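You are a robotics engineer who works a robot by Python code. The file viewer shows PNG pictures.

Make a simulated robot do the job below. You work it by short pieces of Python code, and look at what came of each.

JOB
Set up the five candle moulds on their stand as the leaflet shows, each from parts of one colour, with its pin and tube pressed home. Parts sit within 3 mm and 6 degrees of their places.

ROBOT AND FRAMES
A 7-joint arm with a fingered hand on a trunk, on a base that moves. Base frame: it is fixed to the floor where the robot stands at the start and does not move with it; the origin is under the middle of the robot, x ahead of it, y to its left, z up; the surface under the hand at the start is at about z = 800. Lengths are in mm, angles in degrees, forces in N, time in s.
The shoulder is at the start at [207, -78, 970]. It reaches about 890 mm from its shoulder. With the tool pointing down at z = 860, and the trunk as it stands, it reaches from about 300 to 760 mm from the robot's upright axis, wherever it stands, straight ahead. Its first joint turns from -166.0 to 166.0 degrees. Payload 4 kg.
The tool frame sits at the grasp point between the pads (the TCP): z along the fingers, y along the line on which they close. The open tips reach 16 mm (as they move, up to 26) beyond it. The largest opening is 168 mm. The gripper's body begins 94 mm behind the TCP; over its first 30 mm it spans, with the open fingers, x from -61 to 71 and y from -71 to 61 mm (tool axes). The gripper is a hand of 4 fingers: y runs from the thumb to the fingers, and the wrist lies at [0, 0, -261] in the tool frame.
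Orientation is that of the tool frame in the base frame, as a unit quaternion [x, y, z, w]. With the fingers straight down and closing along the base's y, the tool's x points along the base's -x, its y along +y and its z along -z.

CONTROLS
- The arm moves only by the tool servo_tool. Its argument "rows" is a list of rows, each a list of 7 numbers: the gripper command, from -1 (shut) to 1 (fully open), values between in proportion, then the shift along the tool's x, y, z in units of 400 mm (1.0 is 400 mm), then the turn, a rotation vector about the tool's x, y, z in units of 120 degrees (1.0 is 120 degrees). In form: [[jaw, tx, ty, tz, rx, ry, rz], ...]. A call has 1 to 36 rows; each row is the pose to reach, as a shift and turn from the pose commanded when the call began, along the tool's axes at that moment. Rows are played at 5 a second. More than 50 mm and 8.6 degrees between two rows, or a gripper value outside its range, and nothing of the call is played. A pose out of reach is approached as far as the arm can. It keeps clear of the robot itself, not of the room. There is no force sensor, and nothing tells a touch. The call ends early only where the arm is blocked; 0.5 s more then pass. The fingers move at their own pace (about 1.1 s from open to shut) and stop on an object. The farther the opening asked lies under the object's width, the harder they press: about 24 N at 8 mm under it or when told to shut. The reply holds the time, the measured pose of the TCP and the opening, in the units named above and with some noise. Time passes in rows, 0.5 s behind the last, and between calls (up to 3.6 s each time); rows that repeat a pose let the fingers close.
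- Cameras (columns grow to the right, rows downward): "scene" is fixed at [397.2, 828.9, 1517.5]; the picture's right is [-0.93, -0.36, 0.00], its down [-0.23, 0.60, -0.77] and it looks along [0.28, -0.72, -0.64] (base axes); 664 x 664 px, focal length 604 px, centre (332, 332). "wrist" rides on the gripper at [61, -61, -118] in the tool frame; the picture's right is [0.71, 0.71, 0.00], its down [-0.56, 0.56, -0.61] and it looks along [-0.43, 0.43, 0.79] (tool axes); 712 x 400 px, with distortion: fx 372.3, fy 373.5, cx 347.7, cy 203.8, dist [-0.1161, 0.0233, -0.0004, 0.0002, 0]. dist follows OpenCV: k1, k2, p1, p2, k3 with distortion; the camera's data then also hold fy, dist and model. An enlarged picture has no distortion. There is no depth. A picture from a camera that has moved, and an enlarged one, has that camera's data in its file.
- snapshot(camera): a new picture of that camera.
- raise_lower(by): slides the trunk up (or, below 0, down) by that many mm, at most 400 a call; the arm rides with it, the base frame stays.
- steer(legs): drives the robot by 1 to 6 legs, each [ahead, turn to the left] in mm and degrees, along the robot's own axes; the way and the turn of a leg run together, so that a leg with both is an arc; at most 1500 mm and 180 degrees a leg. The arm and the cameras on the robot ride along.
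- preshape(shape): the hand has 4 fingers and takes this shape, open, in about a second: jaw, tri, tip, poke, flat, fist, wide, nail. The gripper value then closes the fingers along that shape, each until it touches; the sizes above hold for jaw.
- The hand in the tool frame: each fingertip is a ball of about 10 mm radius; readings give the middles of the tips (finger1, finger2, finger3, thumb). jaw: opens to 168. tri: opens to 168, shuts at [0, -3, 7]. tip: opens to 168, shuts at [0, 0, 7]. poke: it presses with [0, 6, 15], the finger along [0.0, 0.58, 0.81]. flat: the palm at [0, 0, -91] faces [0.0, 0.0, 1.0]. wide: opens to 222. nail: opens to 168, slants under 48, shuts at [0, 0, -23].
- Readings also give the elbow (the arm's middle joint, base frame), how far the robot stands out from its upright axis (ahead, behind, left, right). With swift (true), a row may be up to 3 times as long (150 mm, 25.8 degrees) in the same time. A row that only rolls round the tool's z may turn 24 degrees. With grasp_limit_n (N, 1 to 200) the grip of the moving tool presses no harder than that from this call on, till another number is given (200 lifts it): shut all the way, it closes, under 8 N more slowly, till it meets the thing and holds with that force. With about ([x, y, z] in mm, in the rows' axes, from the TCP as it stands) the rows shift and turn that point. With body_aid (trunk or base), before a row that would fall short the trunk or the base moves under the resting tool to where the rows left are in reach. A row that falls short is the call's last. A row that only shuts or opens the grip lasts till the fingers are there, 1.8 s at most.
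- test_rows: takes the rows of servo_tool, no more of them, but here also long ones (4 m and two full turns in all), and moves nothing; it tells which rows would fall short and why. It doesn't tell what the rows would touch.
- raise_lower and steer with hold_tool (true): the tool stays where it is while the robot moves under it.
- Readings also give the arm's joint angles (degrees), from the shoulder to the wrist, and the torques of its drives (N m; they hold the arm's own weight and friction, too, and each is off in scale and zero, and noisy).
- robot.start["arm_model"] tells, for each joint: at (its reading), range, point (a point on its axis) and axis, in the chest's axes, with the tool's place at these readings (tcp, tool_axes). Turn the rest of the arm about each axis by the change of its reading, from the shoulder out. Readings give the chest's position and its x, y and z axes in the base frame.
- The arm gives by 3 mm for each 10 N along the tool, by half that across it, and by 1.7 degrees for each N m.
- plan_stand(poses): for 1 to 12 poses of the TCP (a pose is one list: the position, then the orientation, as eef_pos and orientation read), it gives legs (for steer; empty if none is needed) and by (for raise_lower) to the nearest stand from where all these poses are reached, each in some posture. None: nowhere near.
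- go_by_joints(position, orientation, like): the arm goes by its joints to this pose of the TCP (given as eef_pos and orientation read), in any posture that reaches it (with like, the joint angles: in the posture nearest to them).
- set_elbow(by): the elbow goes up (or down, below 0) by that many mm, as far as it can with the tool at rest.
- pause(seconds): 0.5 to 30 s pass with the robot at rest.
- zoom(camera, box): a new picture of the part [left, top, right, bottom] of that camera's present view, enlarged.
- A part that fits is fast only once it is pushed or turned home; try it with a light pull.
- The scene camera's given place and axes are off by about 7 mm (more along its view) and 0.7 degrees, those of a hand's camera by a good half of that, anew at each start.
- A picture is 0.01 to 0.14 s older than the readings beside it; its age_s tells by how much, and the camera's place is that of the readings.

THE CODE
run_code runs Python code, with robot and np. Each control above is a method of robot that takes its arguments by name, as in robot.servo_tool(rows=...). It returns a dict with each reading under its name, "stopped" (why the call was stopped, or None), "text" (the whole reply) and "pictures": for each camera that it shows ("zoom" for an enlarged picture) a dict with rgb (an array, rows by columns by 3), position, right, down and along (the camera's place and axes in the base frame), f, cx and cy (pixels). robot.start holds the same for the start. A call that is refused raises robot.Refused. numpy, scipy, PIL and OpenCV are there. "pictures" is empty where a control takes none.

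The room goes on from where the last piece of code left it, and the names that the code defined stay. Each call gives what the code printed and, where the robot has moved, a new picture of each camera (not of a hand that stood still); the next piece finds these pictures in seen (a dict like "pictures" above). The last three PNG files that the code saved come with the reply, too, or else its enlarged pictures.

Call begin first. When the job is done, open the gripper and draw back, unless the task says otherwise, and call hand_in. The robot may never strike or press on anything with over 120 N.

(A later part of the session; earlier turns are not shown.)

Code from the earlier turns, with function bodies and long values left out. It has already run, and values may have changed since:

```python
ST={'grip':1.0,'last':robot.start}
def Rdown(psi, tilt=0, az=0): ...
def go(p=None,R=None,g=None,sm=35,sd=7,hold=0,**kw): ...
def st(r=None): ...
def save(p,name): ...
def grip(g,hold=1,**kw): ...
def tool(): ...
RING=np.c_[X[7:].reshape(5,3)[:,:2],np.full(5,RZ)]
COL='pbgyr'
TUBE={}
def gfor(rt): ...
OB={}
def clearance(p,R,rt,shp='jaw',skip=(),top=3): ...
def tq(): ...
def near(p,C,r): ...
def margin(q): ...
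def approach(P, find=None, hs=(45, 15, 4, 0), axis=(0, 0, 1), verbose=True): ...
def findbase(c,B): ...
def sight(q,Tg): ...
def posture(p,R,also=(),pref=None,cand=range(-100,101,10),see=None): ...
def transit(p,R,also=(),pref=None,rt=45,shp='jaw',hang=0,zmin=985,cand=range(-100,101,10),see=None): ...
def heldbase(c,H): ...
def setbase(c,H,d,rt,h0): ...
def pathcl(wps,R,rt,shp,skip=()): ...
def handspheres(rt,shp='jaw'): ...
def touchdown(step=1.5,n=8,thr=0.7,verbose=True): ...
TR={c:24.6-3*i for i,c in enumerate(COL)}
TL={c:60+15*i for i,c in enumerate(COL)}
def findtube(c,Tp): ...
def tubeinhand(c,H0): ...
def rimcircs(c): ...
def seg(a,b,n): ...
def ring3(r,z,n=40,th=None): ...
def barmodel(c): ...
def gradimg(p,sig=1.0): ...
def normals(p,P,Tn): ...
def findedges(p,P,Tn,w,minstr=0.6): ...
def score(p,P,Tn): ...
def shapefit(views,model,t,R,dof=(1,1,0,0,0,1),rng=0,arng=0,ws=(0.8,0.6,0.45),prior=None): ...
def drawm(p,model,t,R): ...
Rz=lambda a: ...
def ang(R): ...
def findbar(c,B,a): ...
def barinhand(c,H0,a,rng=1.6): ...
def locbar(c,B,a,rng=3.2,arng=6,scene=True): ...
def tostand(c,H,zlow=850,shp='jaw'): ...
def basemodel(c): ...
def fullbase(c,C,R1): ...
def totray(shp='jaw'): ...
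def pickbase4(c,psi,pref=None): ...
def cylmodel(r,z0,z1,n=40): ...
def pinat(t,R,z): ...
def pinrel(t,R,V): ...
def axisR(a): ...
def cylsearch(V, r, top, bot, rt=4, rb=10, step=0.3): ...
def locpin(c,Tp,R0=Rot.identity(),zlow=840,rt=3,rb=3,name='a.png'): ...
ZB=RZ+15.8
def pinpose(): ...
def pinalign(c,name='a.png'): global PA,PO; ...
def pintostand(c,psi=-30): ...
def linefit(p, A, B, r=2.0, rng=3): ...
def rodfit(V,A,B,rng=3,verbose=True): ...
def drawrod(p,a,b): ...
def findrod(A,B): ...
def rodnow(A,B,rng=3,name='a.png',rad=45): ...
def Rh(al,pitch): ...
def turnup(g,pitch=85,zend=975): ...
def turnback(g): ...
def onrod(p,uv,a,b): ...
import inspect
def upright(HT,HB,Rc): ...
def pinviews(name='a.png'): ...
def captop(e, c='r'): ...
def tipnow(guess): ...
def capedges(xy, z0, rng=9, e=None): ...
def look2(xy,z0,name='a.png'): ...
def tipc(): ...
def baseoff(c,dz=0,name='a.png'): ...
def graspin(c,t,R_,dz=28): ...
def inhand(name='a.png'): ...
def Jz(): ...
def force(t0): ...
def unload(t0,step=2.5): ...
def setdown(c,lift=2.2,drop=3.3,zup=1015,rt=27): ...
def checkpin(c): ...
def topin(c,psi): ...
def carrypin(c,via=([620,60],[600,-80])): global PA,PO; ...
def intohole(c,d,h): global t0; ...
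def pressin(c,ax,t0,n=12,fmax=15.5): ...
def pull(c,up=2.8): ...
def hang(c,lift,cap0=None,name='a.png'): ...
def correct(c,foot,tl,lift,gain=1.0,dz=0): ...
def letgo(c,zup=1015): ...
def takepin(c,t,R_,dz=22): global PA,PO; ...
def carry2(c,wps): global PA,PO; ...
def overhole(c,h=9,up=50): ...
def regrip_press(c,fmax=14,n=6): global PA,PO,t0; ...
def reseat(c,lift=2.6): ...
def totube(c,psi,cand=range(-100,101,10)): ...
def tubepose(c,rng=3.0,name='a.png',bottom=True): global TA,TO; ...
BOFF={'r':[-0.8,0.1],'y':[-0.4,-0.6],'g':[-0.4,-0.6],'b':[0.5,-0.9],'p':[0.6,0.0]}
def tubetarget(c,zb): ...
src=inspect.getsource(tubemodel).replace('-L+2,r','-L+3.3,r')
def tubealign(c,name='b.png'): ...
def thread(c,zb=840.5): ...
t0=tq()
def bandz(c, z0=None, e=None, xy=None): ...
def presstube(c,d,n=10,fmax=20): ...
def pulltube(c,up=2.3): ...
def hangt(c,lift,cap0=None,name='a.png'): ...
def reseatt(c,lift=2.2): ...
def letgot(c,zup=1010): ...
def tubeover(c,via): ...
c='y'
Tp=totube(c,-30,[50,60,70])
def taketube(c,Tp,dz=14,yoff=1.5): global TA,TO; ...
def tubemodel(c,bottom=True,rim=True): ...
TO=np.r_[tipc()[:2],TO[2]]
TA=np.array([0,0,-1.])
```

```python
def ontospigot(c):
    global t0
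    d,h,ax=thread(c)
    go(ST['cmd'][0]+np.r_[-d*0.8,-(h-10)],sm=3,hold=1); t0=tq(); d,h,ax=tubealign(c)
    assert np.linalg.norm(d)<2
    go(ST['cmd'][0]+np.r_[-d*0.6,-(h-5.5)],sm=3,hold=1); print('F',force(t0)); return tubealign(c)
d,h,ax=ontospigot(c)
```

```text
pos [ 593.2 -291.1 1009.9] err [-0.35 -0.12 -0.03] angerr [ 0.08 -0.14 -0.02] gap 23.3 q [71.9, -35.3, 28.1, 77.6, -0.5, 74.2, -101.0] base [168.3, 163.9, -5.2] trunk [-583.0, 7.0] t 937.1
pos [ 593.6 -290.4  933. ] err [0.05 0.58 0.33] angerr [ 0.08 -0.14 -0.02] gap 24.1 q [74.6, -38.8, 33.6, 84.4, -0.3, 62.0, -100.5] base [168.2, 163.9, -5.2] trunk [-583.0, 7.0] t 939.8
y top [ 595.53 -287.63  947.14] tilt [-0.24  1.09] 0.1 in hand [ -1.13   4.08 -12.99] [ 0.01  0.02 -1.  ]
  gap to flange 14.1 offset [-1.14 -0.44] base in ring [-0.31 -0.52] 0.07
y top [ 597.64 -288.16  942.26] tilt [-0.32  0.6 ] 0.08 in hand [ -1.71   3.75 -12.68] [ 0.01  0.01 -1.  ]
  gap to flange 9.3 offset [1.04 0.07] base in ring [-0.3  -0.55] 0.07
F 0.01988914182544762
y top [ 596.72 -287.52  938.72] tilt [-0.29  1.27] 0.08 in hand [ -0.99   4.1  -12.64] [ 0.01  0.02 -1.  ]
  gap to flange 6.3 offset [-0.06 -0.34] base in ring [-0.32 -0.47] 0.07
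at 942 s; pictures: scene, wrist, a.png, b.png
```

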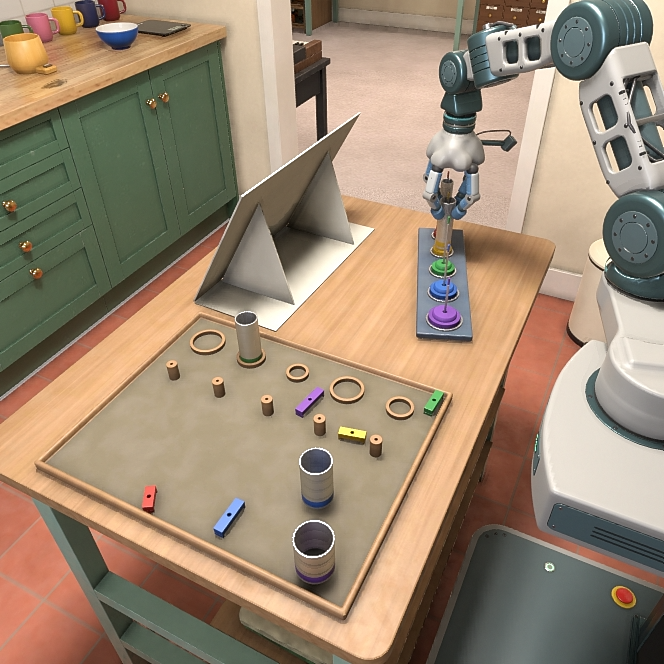

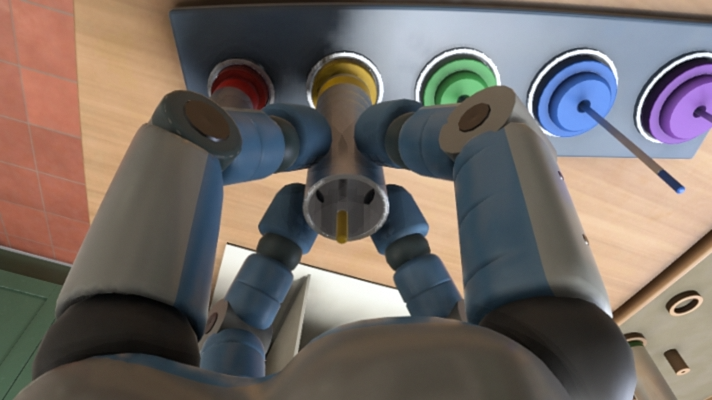

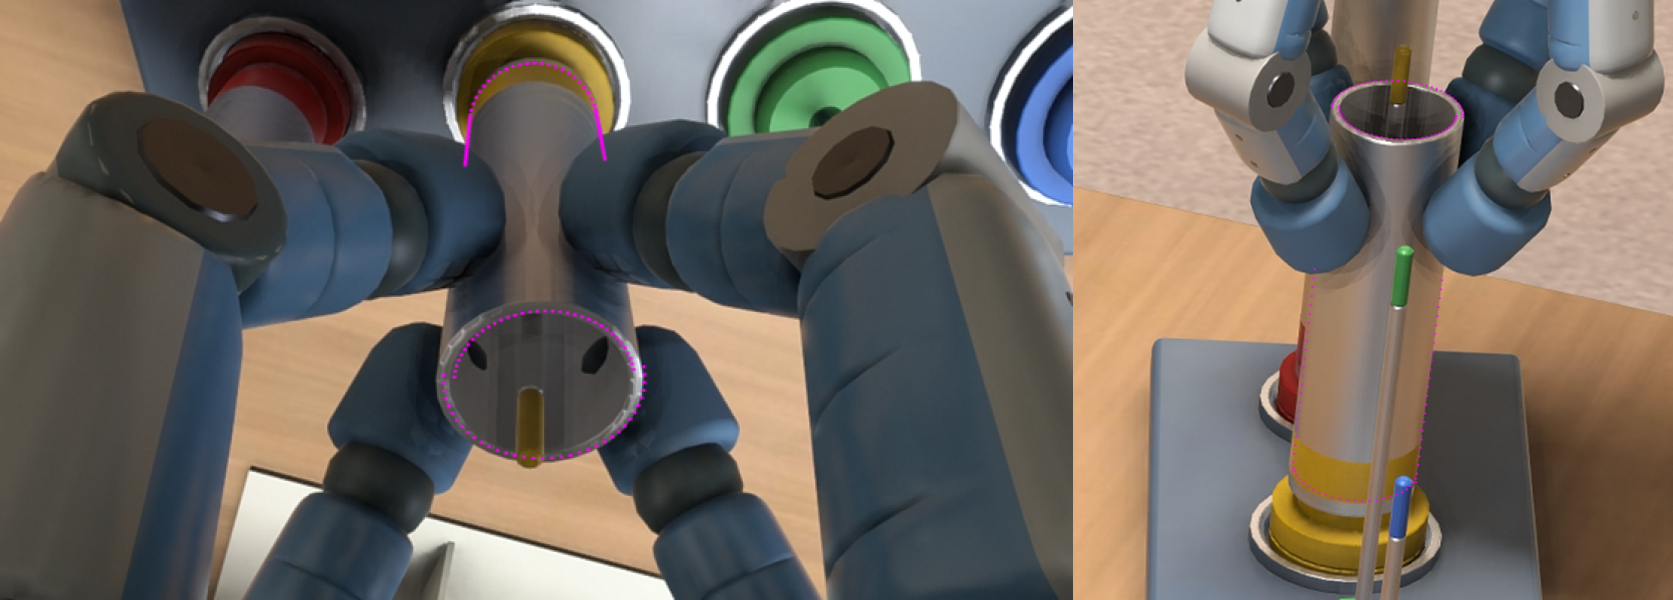

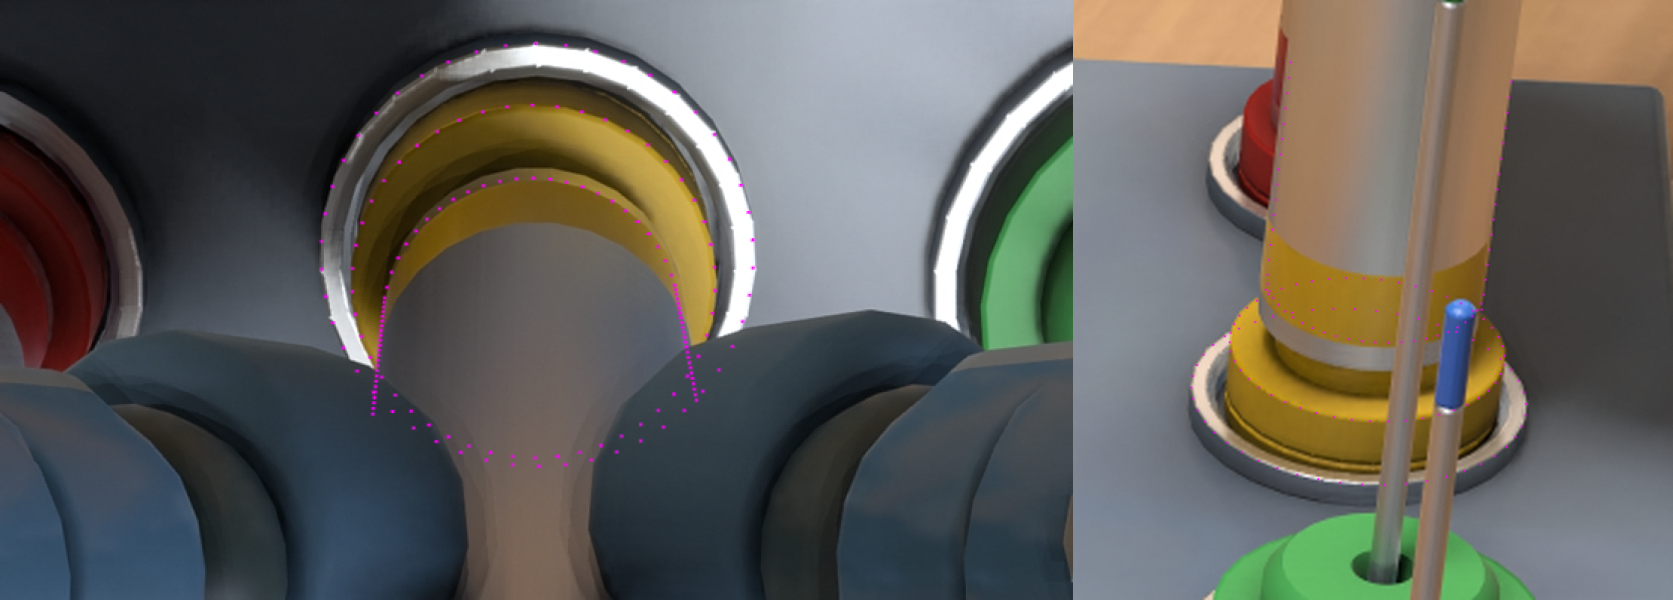

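```python
exec(inspect.getsource(bandz).replace('top=zz[G.argmin()]','top=zz[np.where(zz>12,G,9).argmin()]').replace('np.arange(0,24,0.05)','np.arange(0,27,0.05)'))
def home_tube(c,d,h,ax,fmax=17):
    i=COL.index(c); Fo=np.r_[RING[i][:2]+BOFF[c]+d,ZB-8+h]; Q=axisR(np.r_[ax[:2]*0.8,1]).inv(); p,Rc=ST['cmd']
    go(Fo+Q.apply(p-Fo)+np.r_[-d*0.5,-1.5],Q*Rc,sm=2,sd=0.6,hold=1); print('F',force(t0),bandz(c)[:2])
    presstube(c,np.zeros(2),n=10,fmax=fmax); pulltube(c,3.2)
home_tube(c,d,h,ax)
```

```text
F -0.9451205811247955 (np.float64(20.3), np.float64(8.3))
921.2 [ 595.26 -292.18  922.31] F -0.9 band (np.float64(17.5), np.float64(5.8))
919.2 [ 595.19 -291.43  920.43] F -0.2 band (np.float64(15.8), np.float64(3.95))
917.2 [ 594.49 -291.07  919.71] F 4.6 band (np.float64(15.95), np.float64(4.05))
915.2 [ 593.96 -291.06  919.03] F 7.9 band (np.float64(15.7), np.float64(3.9))
913.2 [ 595.13 -291.46  918.12] F 9.1 band (np.float64(15.75), np.float64(3.85))
911.2 [ 594.75 -292.31  918.32] F 13.2 band (np.float64(15.75), np.float64(3.85))
909.2 [ 595.46 -292.72  918.22] F 15.4 band (np.float64(15.85), np.float64(3.85))
907.2 [ 594.72 -292.66  917.05] F 18.2 band (np.float64(15.95), np.float64(3.9))
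[[21.1, 0.2, 6.5], [-0.1, 25.1, 5.7], [-23.2, 0.6, 5.5], [0.1, -19.9, 6.4]]
  unload 915.4 [ 594.88 -291.25  918.93] 4.6
  unload 917.4 [ 594.89 -291.14  918.92] 2.8
  unload 918.7 [ 595.12 -291.12  919.02] 0.9
(np.float64(15.5), np.float64(3.8))
[ 595.46 -291.06  922.87] -0.6255233802039609 (np.float64(18.7), np.float64(7.05))
at 953 s; pictures: scene, wrist, a.png
```

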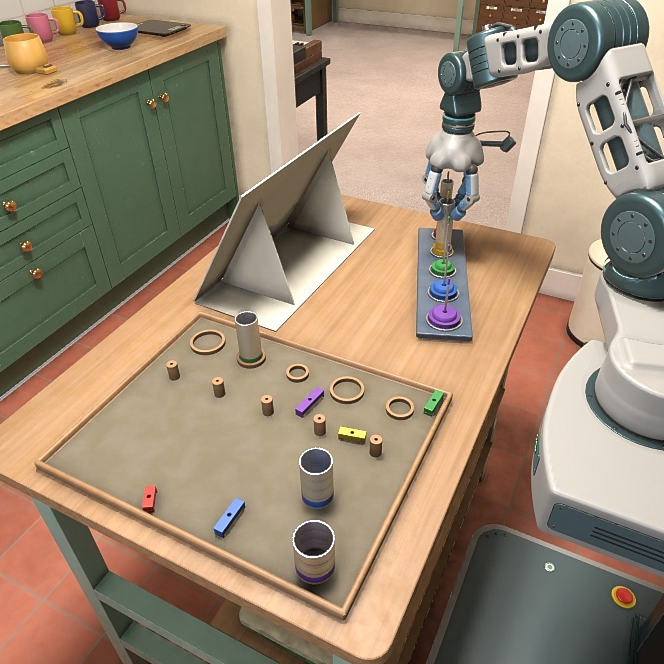

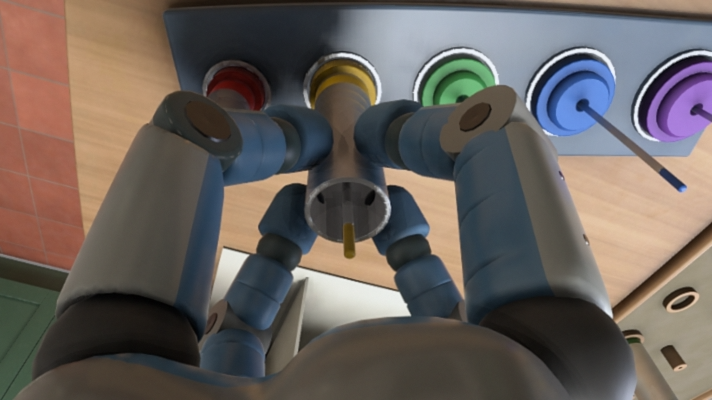

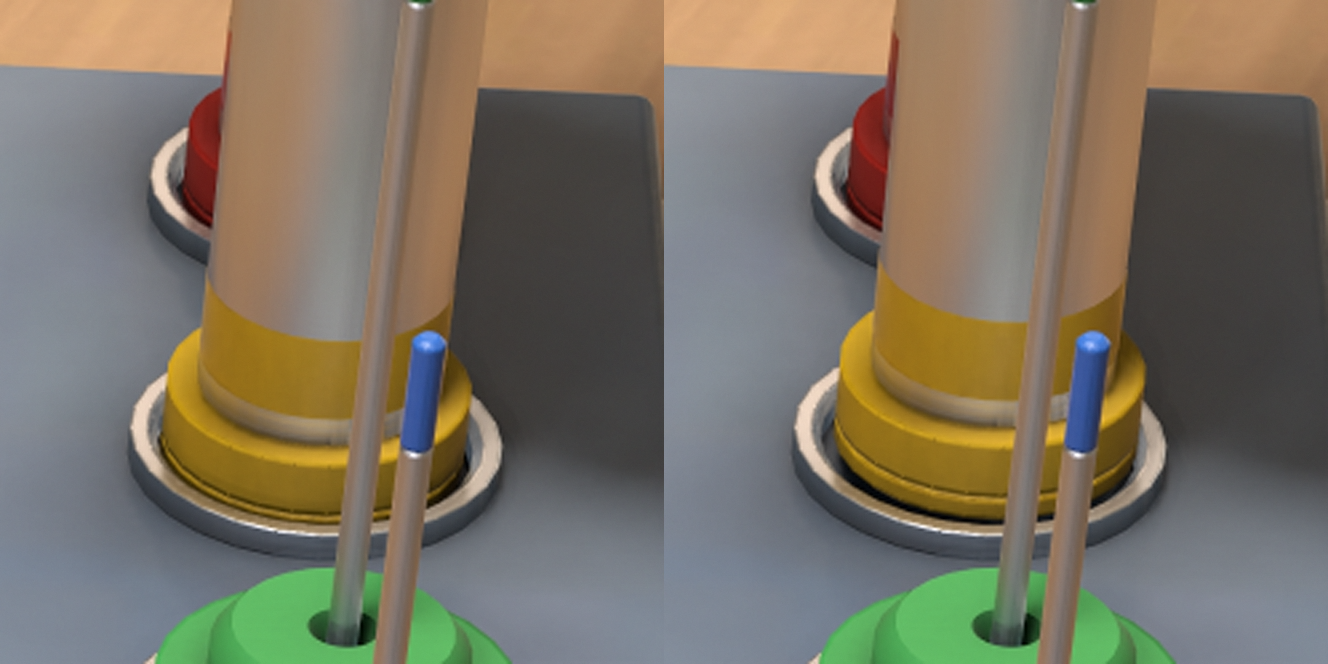

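```python
go(ST['cmd'][0]-[0,0,0.8],hold=1); foot,tl=reseatt(c,2.2)
```

```text
flange [-0.15  0.07] cap [1.12 0.97] tilt deg [0.62 0.44] foot [-0.27 -0.01]
flange [-0.4  -0.39] cap [0.61 0.27] tilt deg [0.49 0.32] foot [-0.49 -0.45]
-0.42019493959248916
0.16328979274595815
2.075910187504745
flange [-0.37 -1.4 ] cap [-0.13 -0.76] tilt deg [0.12 0.31] foot [-0.4  -1.46]
at 955 s; pictures: scene, wrist, a.png
```

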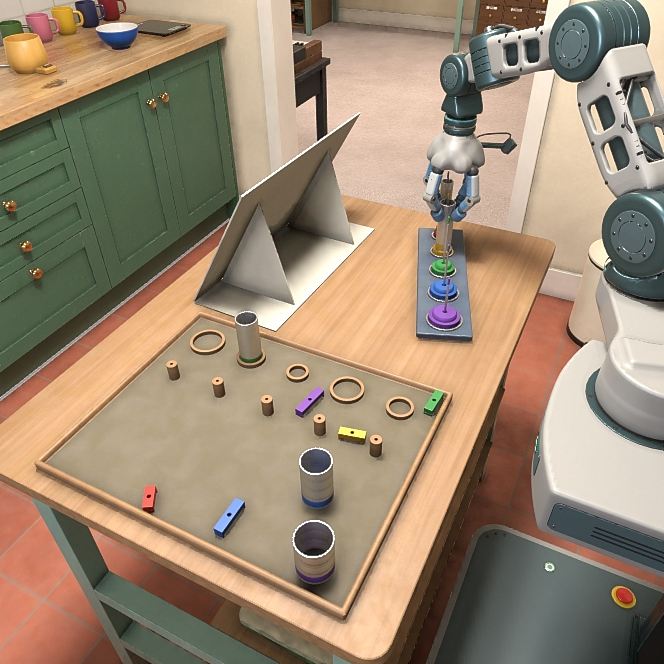

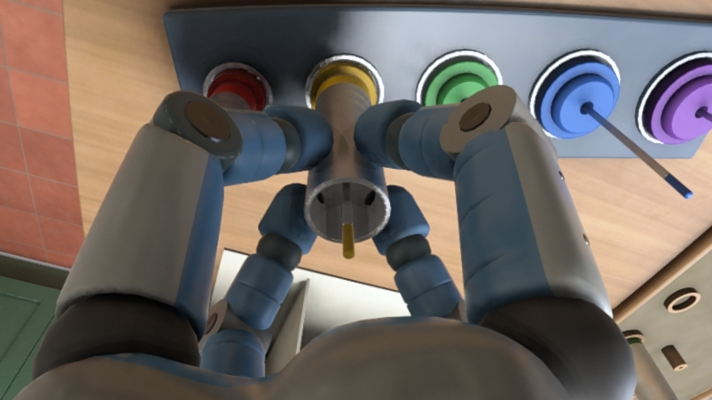

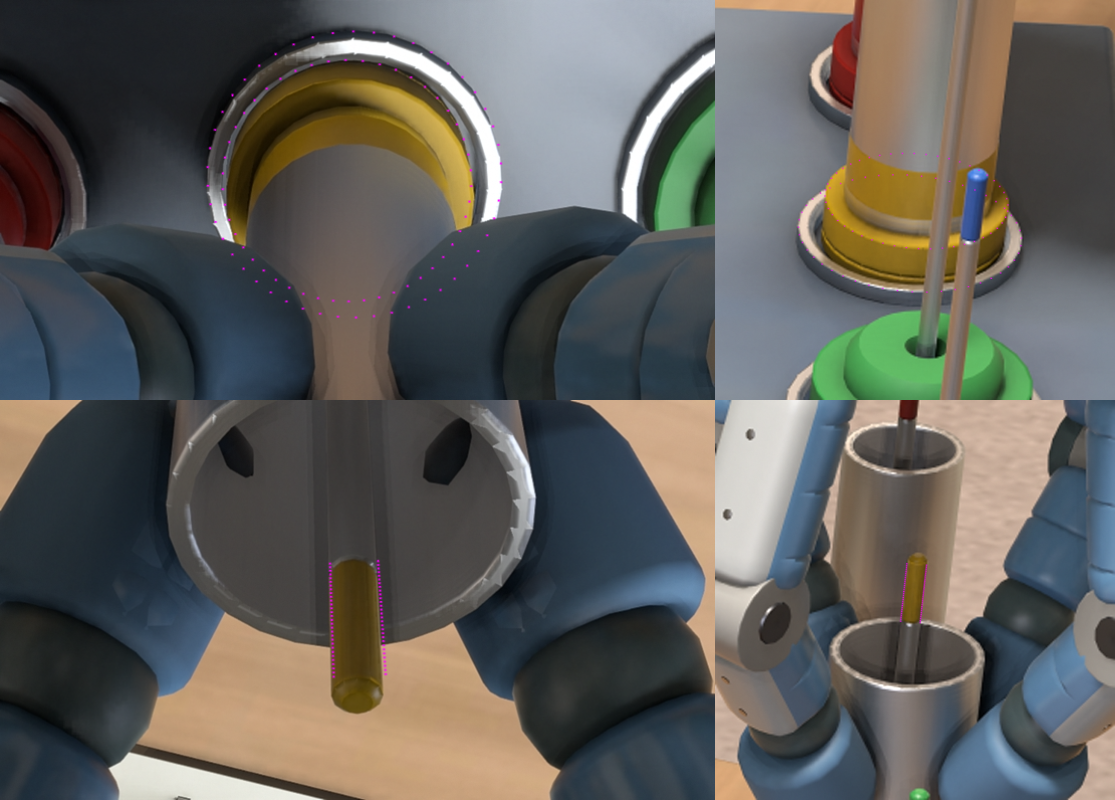

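```python
letgot(c)
```

```text
[[39.4, 0.6, 6.7], [-0.2, 40.6, 6.8], [-40.1, -0.3, 6.0], [-0.1, -38.5, 6.6]]
pos [ 595.9 -289.2 1009.4] err [-1.55 -0.77 -0.6 ] angerr [ 0.03  0.11 -0.27] gap 59.5 q [71.0, -34.7, 27.9, 77.8, 0.2, 74.2, -101.4] base [168.2, 163.9, -5.2] trunk [-583.0, 7.0] t 959.1
flange [-0.59 -0.94] cap [-0.4  -0.66] tilt deg [0.09 0.14] foot [-0.61 -0.97]
(np.float64(16.25), np.float64(4.45))
at 959 s; pictures: scene, wrist, a.png
```

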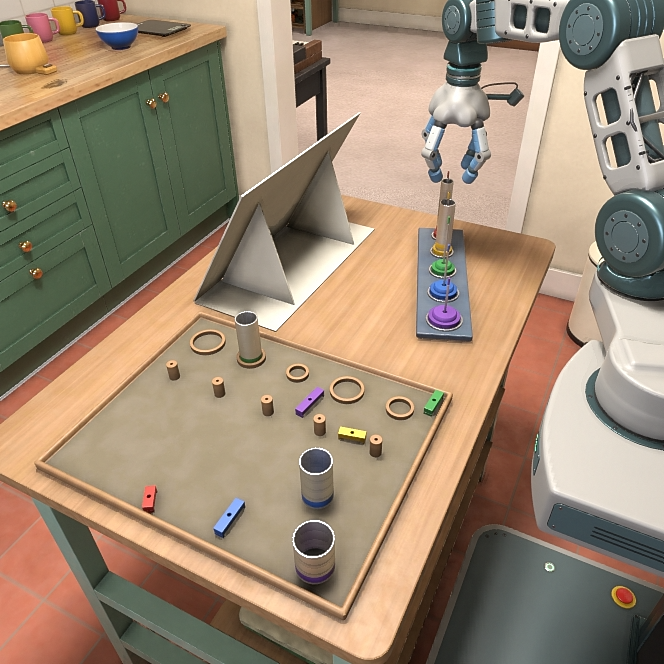

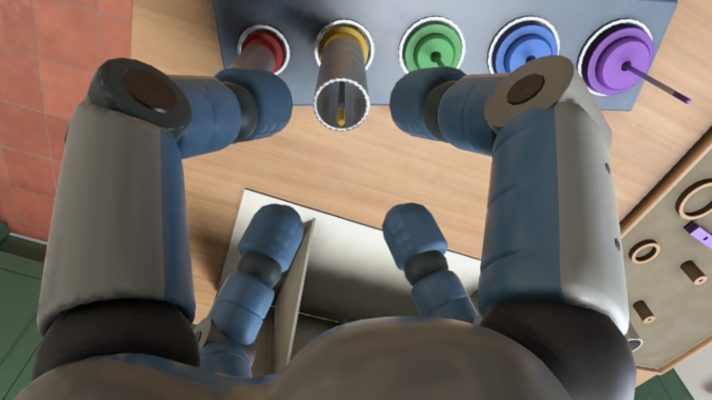

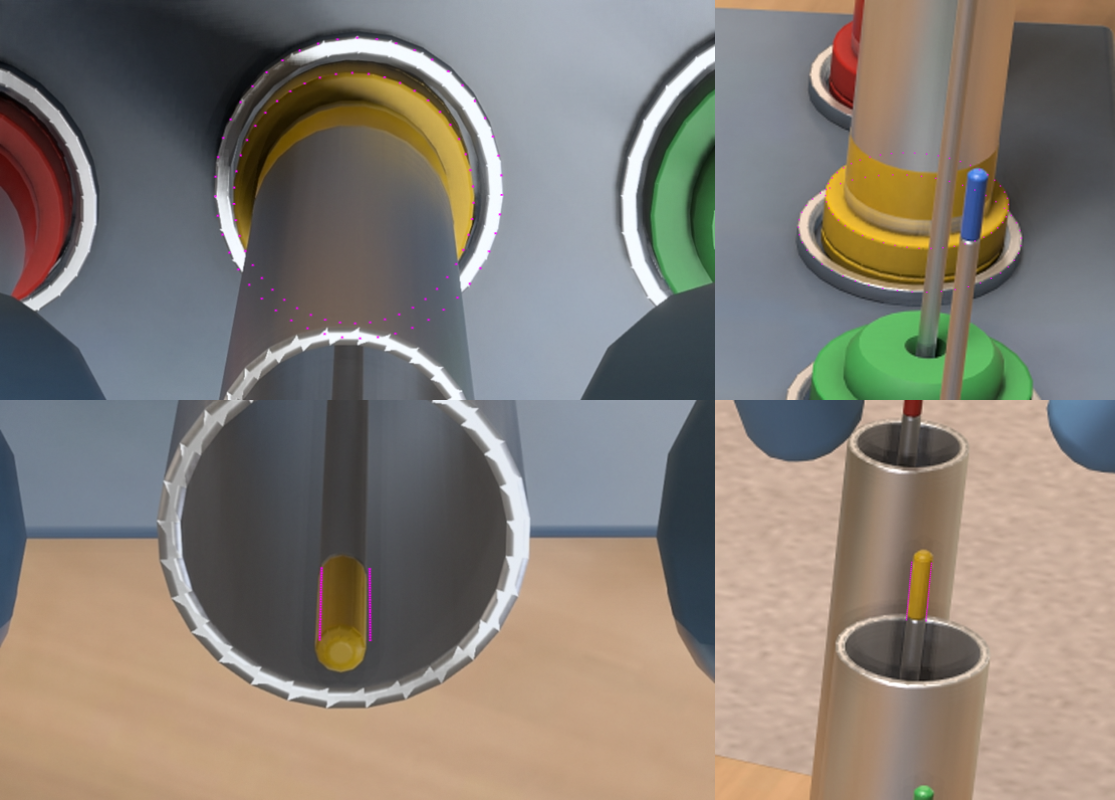

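```python
c='g'; Tp=np.r_[TUBE[c][0][:2],896.5]
for psi in(-45,-30,-15,0): print(psi,[clearance(Tp+[0,0,dz],Rdown(psi),TR[c]+24,skip=('tube_g',),top=2) for dz in(-14,40,114)])
print(np.array(OB['leaf'])[::4])
```

```text
-45 [[(22.7, 'leaf'), (52.0, 'rim')], [(22.7, 'leaf'), (98.6, 'hold_y')], [(22.7, 'leaf'), (165.6, 'hold_y')]]
-30 [[(33.5, 'leaf'), (50.1, 'rim')], [(33.5, 'leaf'), (94.0, 'hold_y')], [(39.5, 'leaf'), (162.8, 'hold_y')]]
-15 [[(34.0, 'leaf'), (47.0, 'hold_y')], [(34.0, 'leaf'), (91.3, 'hold_y')], [(44.1, 'leaf'), (161.1, 'hold_y')]]
0 [[(26.8, 'leaf'), (46.0, 'hold_y')], [(26.8, 'leaf'), (90.7, 'hold_y')], [(26.8, 'leaf'), (160.8, 'hold_y')]]
[[1008.     39.      6.    804.  ]
 [ 956.73   45.18    6.    896.73]
 [ 905.45   51.36    6.    989.45]
 [1006.24   24.14    6.    804.  ]
 [ 954.97   30.32    6.    896.73]
 [ 903.7    36.5     6.    989.45]
 [1004.48    9.28    6.    804.  ]
 [ 953.21   15.46    6.    896.73]
 [ 901.94   21.64    6.    989.45]
 [1002.72   -5.59    6.    804.  ]
 [ 951.45    0.6     6.    896.73]
 [ 900.18    6.78    6.    989.45]
 [1000.97  -20.45    6.    804.  ]
 [ 949.69  -14.27    6.    896.73]
 [ 898.42   -8.08    6.    989.45]
 [ 999.21  -35.31    6.    804.  ]
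 [ 947.93  -29.13    6.    896.73]
 [ 896.66  -22.95    6.    989.45]
 [ 997.45  -50.17    6.    804.  ]
 [ 946.18  -43.99    6.    896.73]
 [ 894.9   -37.81    6.    989.45]
 [ 995.69  -65.03    6.    804.  ]
 [ 944.42  -58.85    6.    896.73]
 [ 893.14  -52.67    6.    989.45]
 [ 993.93  -79.9     6.    804.  ]
 [ 942.66  -73.71    6.    896.73]
 [ 891.39  -67.53    6.    989.45]
 [ 992.17  -94.76    6.    804.  ]
 [ 940.9   -88.58    6.    896.73]
 [ 889.63  -82.39    6.    989.45]
 [ 990.41 -109.62    6.    804.  ]
 [ 939.14 -103.44    6.    896.73]
 [ 887.87  -97.26    6.    989.45]
 [ 988.66 -124.48    6.    804.  ]
 [ 937.38 -118.3     6.    896.73]
 [ 886.11 -112.12    6.    989.45]
 [ 986.9  -139.34    6.    804.  ]
 [ 935.62 -133.16    6.    896.73]
 [ 884.35 -126.98    6.    989.45]
 [ 985.14 -154.21    6.    804.  ]
 [ 933.87 -148.03    6.    896.73]
 [ 882.59 -141.84    6.    989.45]
 [ 983.38 -169.07    6.    804.  ]
 [ 932.11 -162.89    6.    896.73]
 [ 880.83 -156.71    6.    989.45]
 [ 981.62 -183.93    6.    804.  ]
 [ 930.35 -177.75    6.    896.73]
 [ 879.08 -171.57    6.    989.45]
 [ 979.86 -198.79    6.    804.  ]
 [ 928.59 -192.61    6.    896.73]
 [ 877.32 -186.43    6.    989.45]
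 [ 978.1  -213.66    6.    804.  ]
 [ 926.83 -207.47    6.    896.73]
 [ 875.56 -201.29    6.    989.45]
 [ 976.34 -228.52    6.    804.  ]
 [ 925.07 -222.34    6.    896.73]
 [ 873.8  -216.15    6.    989.45]
 [ 974.59 -243.38    6.    804.  ]
 [ 923.31 -237.2     6.    896.73]
 [ 872.04 -231.02    6.    989.45]
 [ 972.83 -258.24    6.    804.  ]
 [ 921.55 -252.06    6.    896.73]
 [ 870.28 -245.88    6.    989.45]
 [ 971.07 -273.1     6.    804.  ]
 [ 919.8  -266.92    6.    896.73]
 [ 868.52 -260.74    6.    989.45]
 [ 969.31 -287.97    6.    804.  ]
 [ 918.04 -281.78    6.    896.73]
 [ 866.76 -275.6     6.    989.45]
 [ 967.55 -302.83    6.    804.  ]
 [ 916.28 -296.65    6.    896.73]
 [ 865.01 -290.46    6.    989.45]
 [ 965.79 -317.69    6.    804.  ]
 [ 914.52 -311.51    6.    896.73]
 [ 863.25 -305.33    6.    989.45]
 [ 964.03 -332.55    6.    804.  ]
 [ 912.76 -326.37    6.    896.73]
 [ 861.49 -320.19    6.    989.45]
 [ 962.28 -347.41    6.    804.  ]
 [ 911.   -341.23    6.    896.73]
 [ 859.73 -335.05    6.    989.45]
 [ 960.52 -362.28    6.    804.  ]
 [ 909.24 -356.09    6.    896.73]
 [ 857.97 -349.91    6.    989.45]
 [ 958.76 -377.14    6.    804.  ]
 [ 907.49 -370.96    6.    896.73]
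 [ 856.21 -364.77    6.    989.45]
 [ 957.   -392.      6.    804.  ]
 [ 905.73 -385.82    6.    896.73]
 [ 854.45 -379.64    6.    989.45]
 [ 886.53  -20.67    6.   1014.  ]
 [ 842.22  -15.33    6.    894.  ]
 [ 852.87 -305.13    6.   1014.  ]
 [ 808.56 -299.79    6.    894.  ]
 [ 858.48 -257.72    6.   1014.  ]
 [ 814.17 -252.38    6.    894.  ]
 [ 855.93 -279.27    6.   1014.  ]
 [ 811.62 -273.93    6.    894.  ]]
at 959 s; pictures: none, as the robot has not moved
```

```python
Rg=Rdown(-22); rt=TR[c]+24
totray('jaw'); grip(gfor(rt),hold=2)
transit([770,175,1010],Rg,[(Tp-[0,0,14],Rg)],rt=rt,see=Tp-[0,0,30],cand=[10,20,30]); st()
print(pathcl([ST['cmd'][0],Tp+[0,0,60],Tp+[0,0,32]],Rg,rt,'jaw',skip=('tube_g',)))
go(Tp+[0,0,60],sm=15); go(Tp+[0,0,32],sm=12,hold=1); st(); f=findtube(c,Tp-[0,0,0.7]); dv=f(); print('seen',dv); save(ST['pic'],'a.png'); Tp=Tp+dv
```

```text
posture [array([ 50., -62.,  -8., 118.,  -0.,  70., -43.])] 5 path [ 597.06 -287.47 1029.68    0.  ] [ 643.     60.   1046.92    0.06] (56.8, 'spin_r') None
posture [array([ 10., -23.,  16.,  95.,  -0.,  69., -60.]), array([ 10., -19.,  38.,  89.,  -0.,  54., -64.])] 5 path [ 600.18   59.85 1010.      0.  ] [ 770.    175.   1040.91    0.28] (68.0, 'leaf') 161
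pos [ 769.4  175.3 1009.8] err [-0.6  0.3 -0.2] angerr [ 0.25  0.07 -0.15] gap 65.1 q [10.8, -24.1, 16.6, 94.4, -0.5, 69.2, -59.0] base [168.2, 163.9, -5.2] trunk [-583.0, 7.0] t 964.0
[(36.0, 'leaf'), (34.7, 'leaf')]
pos [825.3 149.5 927.5] err [-0.24  2.22 -1.  ] angerr [ 0.23 -0.04 -0.15] gap 65.1 q [11.3, -20.3, 33.5, 85.7, -0.4, 60.8, -63.6] base [168.2, 163.9, -5.2] trunk [-583.0, 7.0] t 966.8
seen [0.5  1.42 0.  ]
at 967 s; pictures: scene, wrist, a.png
```

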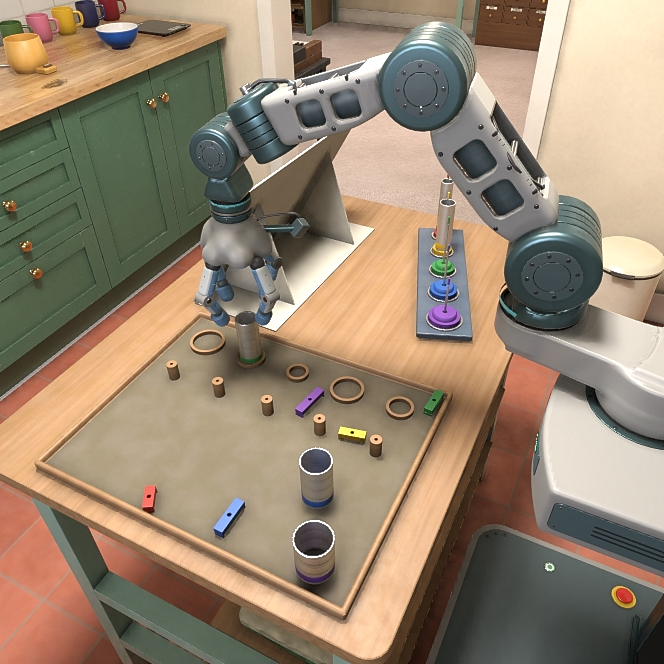

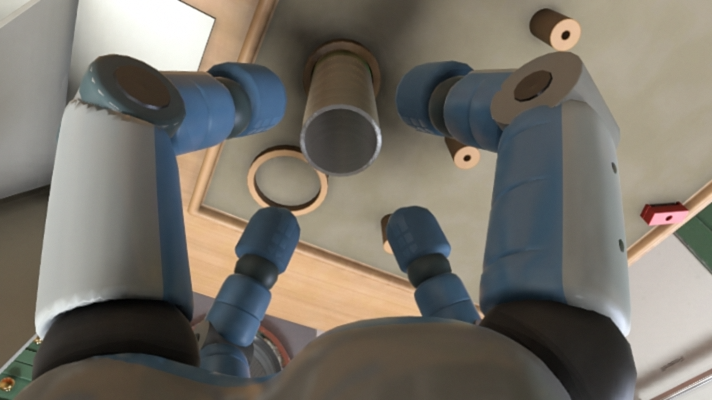

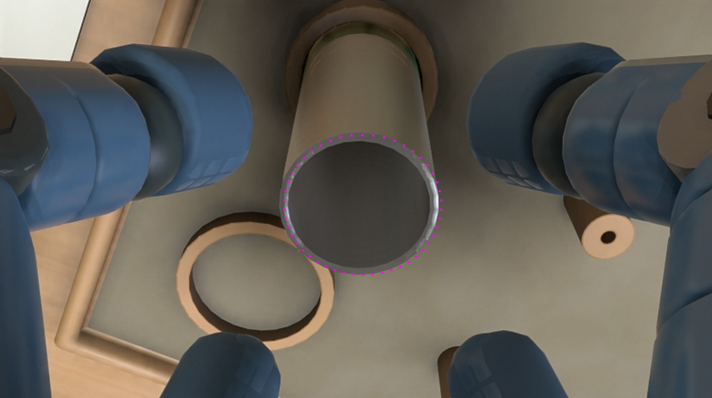

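```python
t,R_=taketube(c,Tp+[0.2,-0.7,0],dz=10)
```

```text
h 26 err [-0.59  0.18 -0.33] seen [0. 0. 0.] tq [-15.06  -4.68   0.09   0.1 ]
 h 10 err [0.28 0.78 1.57] seen [0. 0. 0.] tq [-15.67  -4.13   0.08   0.01]
 h 0 err [ 0.09  1.09 -0.17] seen [0. 0. 0.] tq [-15.79  -4.06   0.08  -0.02]
[[24.7, 0.0, 5.5], [-0.6, 25.6, 6.0], [-26.2, 0.3, 5.5], [-0.4, -25.1, 6.5]] [-0.75  0.25  5.88]
[[24.7, 0.0, 5.5], [-0.6, 25.6, 6.0], [-26.2, 0.3, 5.5], [-0.4, -25.1, 6.5]]
pos [826.4 147.2 916.7] err [0.31 1.26 0.85] angerr [ 0.34 -0.07 -0.26] gap 34.0 q [11.3, -20.2, 34.7, 86.4, -0.3, 58.8, -63.7] base [168.2, 163.9, -5.2] trunk [-583.0, 7.0] t 973.3
g top [828.62 148.56 924.93] tilt [1.82 1.44] 0.08 in hand [-1.74  1.9  -8.69] [-0.02  0.04 -1.  ]
at 973 s; pictures: scene, wrist, a.png
```

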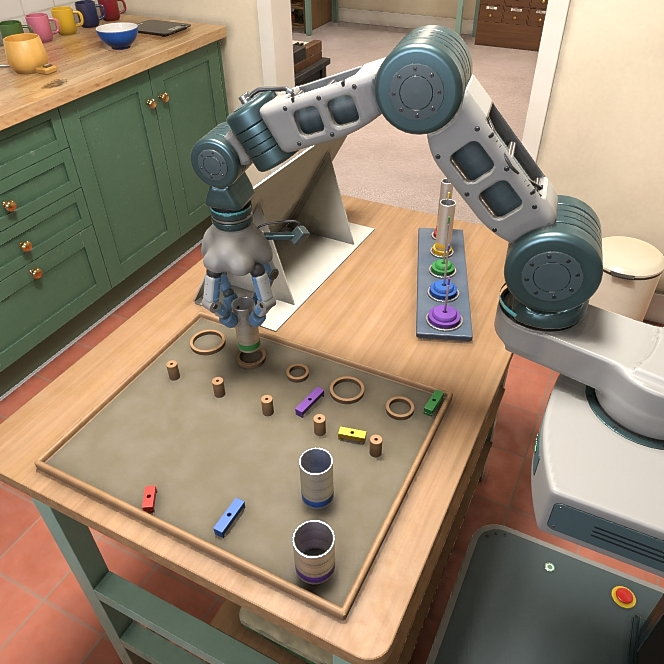

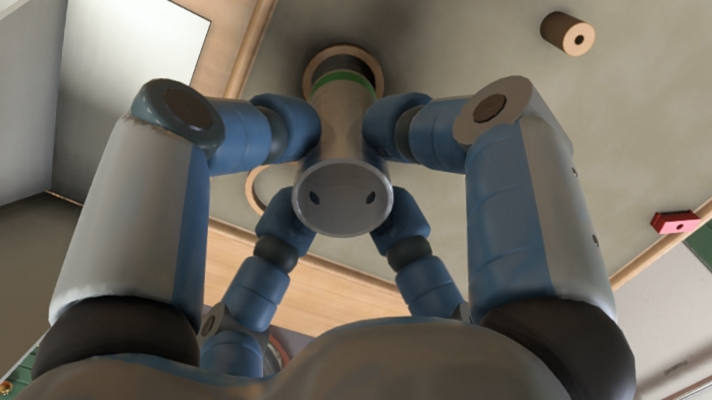

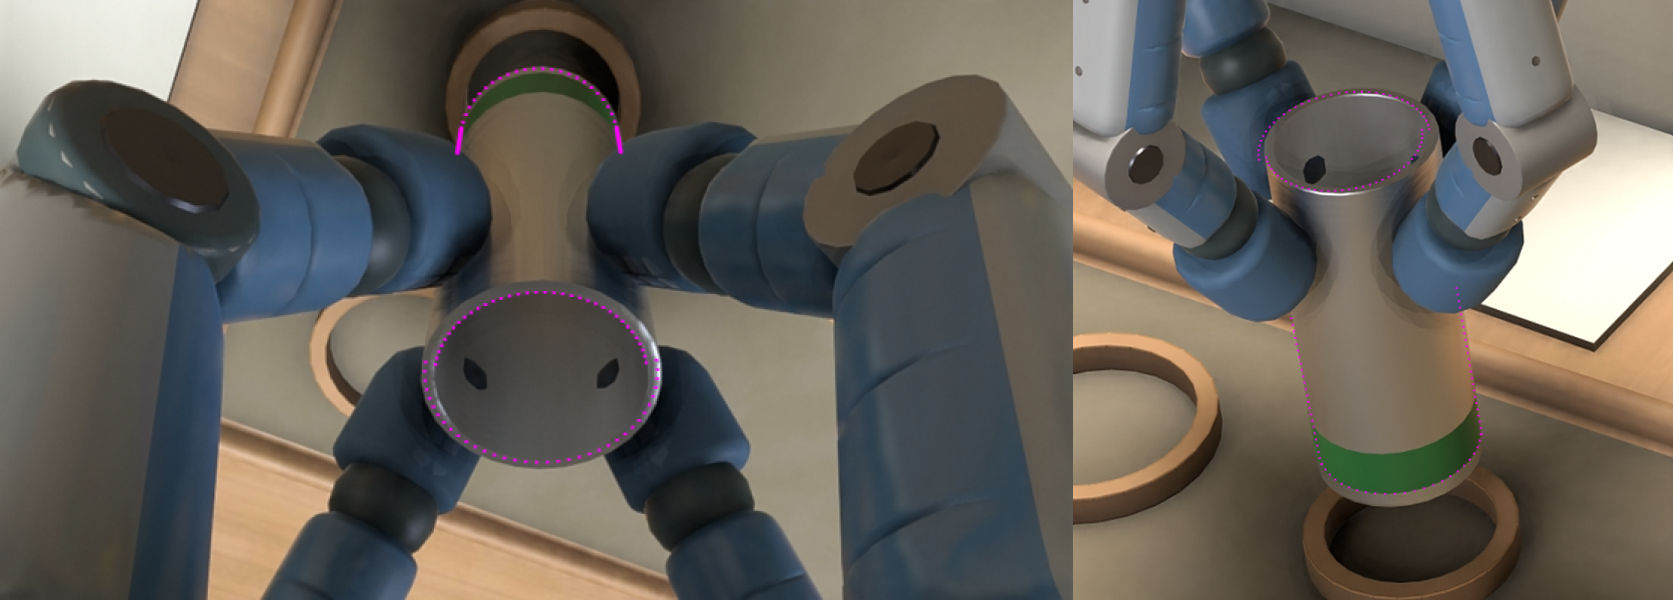

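```python
TO=np.r_[tipc()[:2],-9.2]; TA=np.array([0,0,-1.])
go([775,175,950],sm=14); t,R_=tubeover(c,[[660,40],[630,-120]])
```

```text
[ 577.95 -219.45 1029.1 ] [(19.4, 'stube_y'), (33.0, 'spin_y'), (37.1, 'spin_b')]
pos [ 659.8   40.1 1028.8] err [-0.2  0.1 -0.3] angerr [0.14 0.08 0.34] gap 34.0 q [25.7, -23.0, -4.4, 116.1, -0.4, 68.4, -67.6] base [168.3, 163.9, -5.2] trunk [-583.0, 7.0] t 978.5
pos [ 629.3 -121.1 1029.4] err [-0.7 -1.1  0.3] angerr [-0.22  0.06 -0.27] gap 34.0 q [41.4, -17.0, 3.4, 107.4, 0.4, 69.1, -89.5] base [168.3, 163.9, -5.2] trunk [-583.0, 7.0] t 980.6
pos [ 576.9 -220.  1026.1] err [-1.05 -0.55 -3.  ] angerr [-0.11  0.03 -0.13] gap 34.0 q [51.2, -12.9, 8.8, 101.2, 0.0, 70.0, -103.2] base [168.3, 163.9, -5.2] trunk [-583.0, 7.0] t 982.1
[[24.7, 0.0, 5.5], [-0.6, 25.6, 6.0], [-26.2, 0.3, 5.5], [-0.4, -25.1, 6.5]]
g top [ 580.28 -218.73 1036.84] tilt [1.52 1.18] 0.13 in hand [-1.48  1.58 -9.35] [-0.01  0.03 -1.  ]
bottom [-0.82 -0.97  7.59]
at 983 s; pictures: scene, wrist, a.png
```

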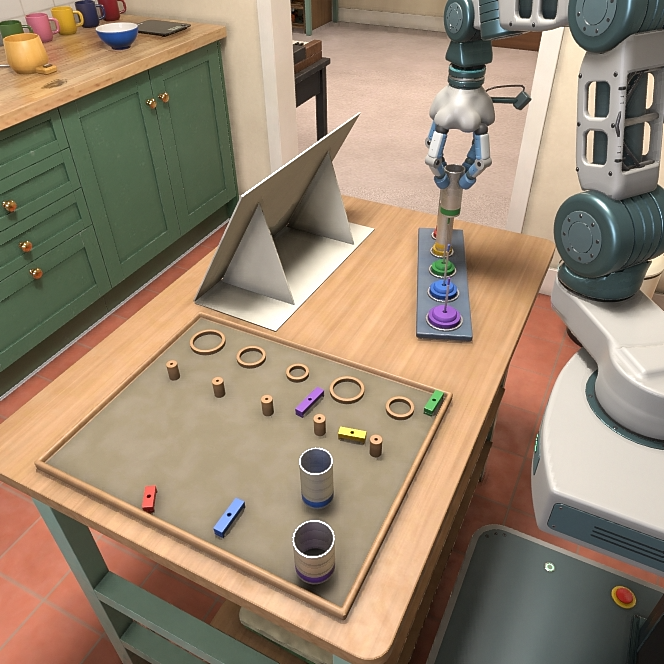

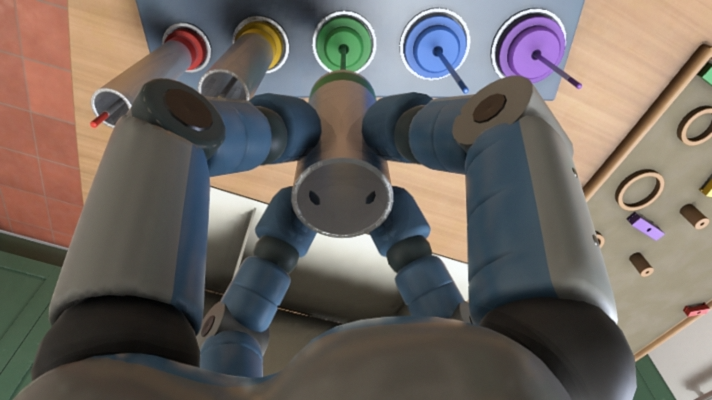

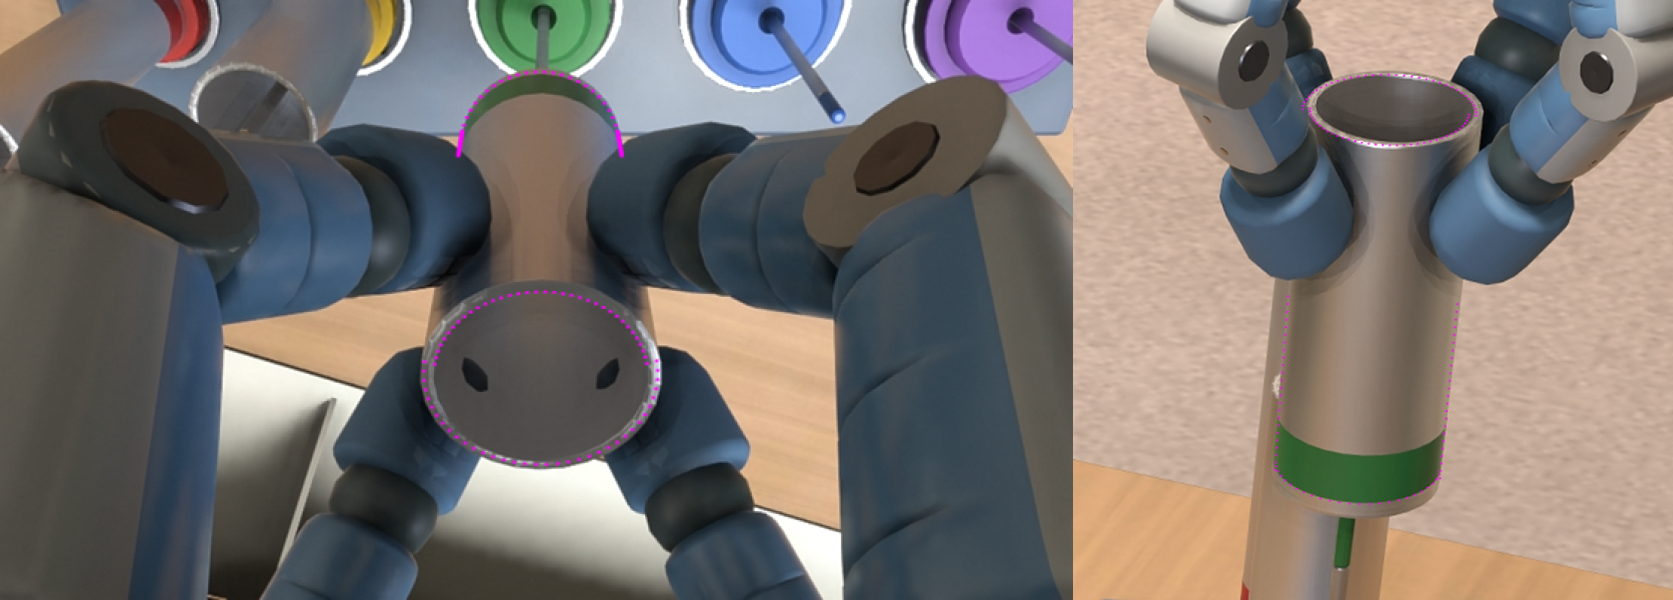

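```python
def upright_tube(c,t,R,gain=0.75):
    Fo=t-R.apply([0,0,TL[c]]); Q=axisR(np.r_[R.apply([0,0,1])[:2]*gain,1]).inv(); p,Rc=ST['cmd']; go(Fo+Q.apply(p-Fo),Q*Rc,sm=2,sd=0.7)
upright_tube(c,t,R_); d,h,ax=ontospigot(c)
```

```text
pos [ 577.3 -218.   983.3] err [-0.12  1.83 -0.79] angerr [ 0.02  0.07 -0.13] gap 33.0 q [51.8, -12.5, 11.5, 106.7, -2.8, 61.6, -101.8] base [168.2, 163.9, -5.2] trunk [-583.0, 7.0] t 986.2
pos [ 577.6 -218.9  920.9] err [ 0.18  0.93 -0.2 ] angerr [ 0.02  0.07 -0.13] gap 33.1 q [52.0, -12.8, 17.6, 112.4, -2.1, 49.8, -102.5] base [168.2, 163.9, -5.2] trunk [-583.0, 7.0] t 988.4
g top [ 578.42 -220.3   930.17] tilt [-1.1  -1.11] 0.1 in hand [-1.14 -0.61 -9.29] [-0. -0. -1.]
  gap to flange 13.0 offset [1.14 1.67] base in ring [-0.4  -0.33] 0.06
g top [ 578.24 -220.55  926.85] tilt [-0.68 -0.06] 0.09 in hand [-1.39  1.33 -8.85] [ 0.    0.02 -1.  ]
  gap to flange 10.3 offset [ 0.25 -0.27] base in ring [-0.38 -0.47] 0.07
F 0.23121383311574945
g top [ 577.65 -221.61  922.42] tilt [-0.92 -0.99] 0.1 in hand [-1.48 -0.5  -8.99] [-0. -0. -1.]
  gap to flange 5.3 offset [0.11 0.31] base in ring [-0.39 -0.45] 0.06
at 991 s; pictures: scene, wrist, a.png, b.png
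```

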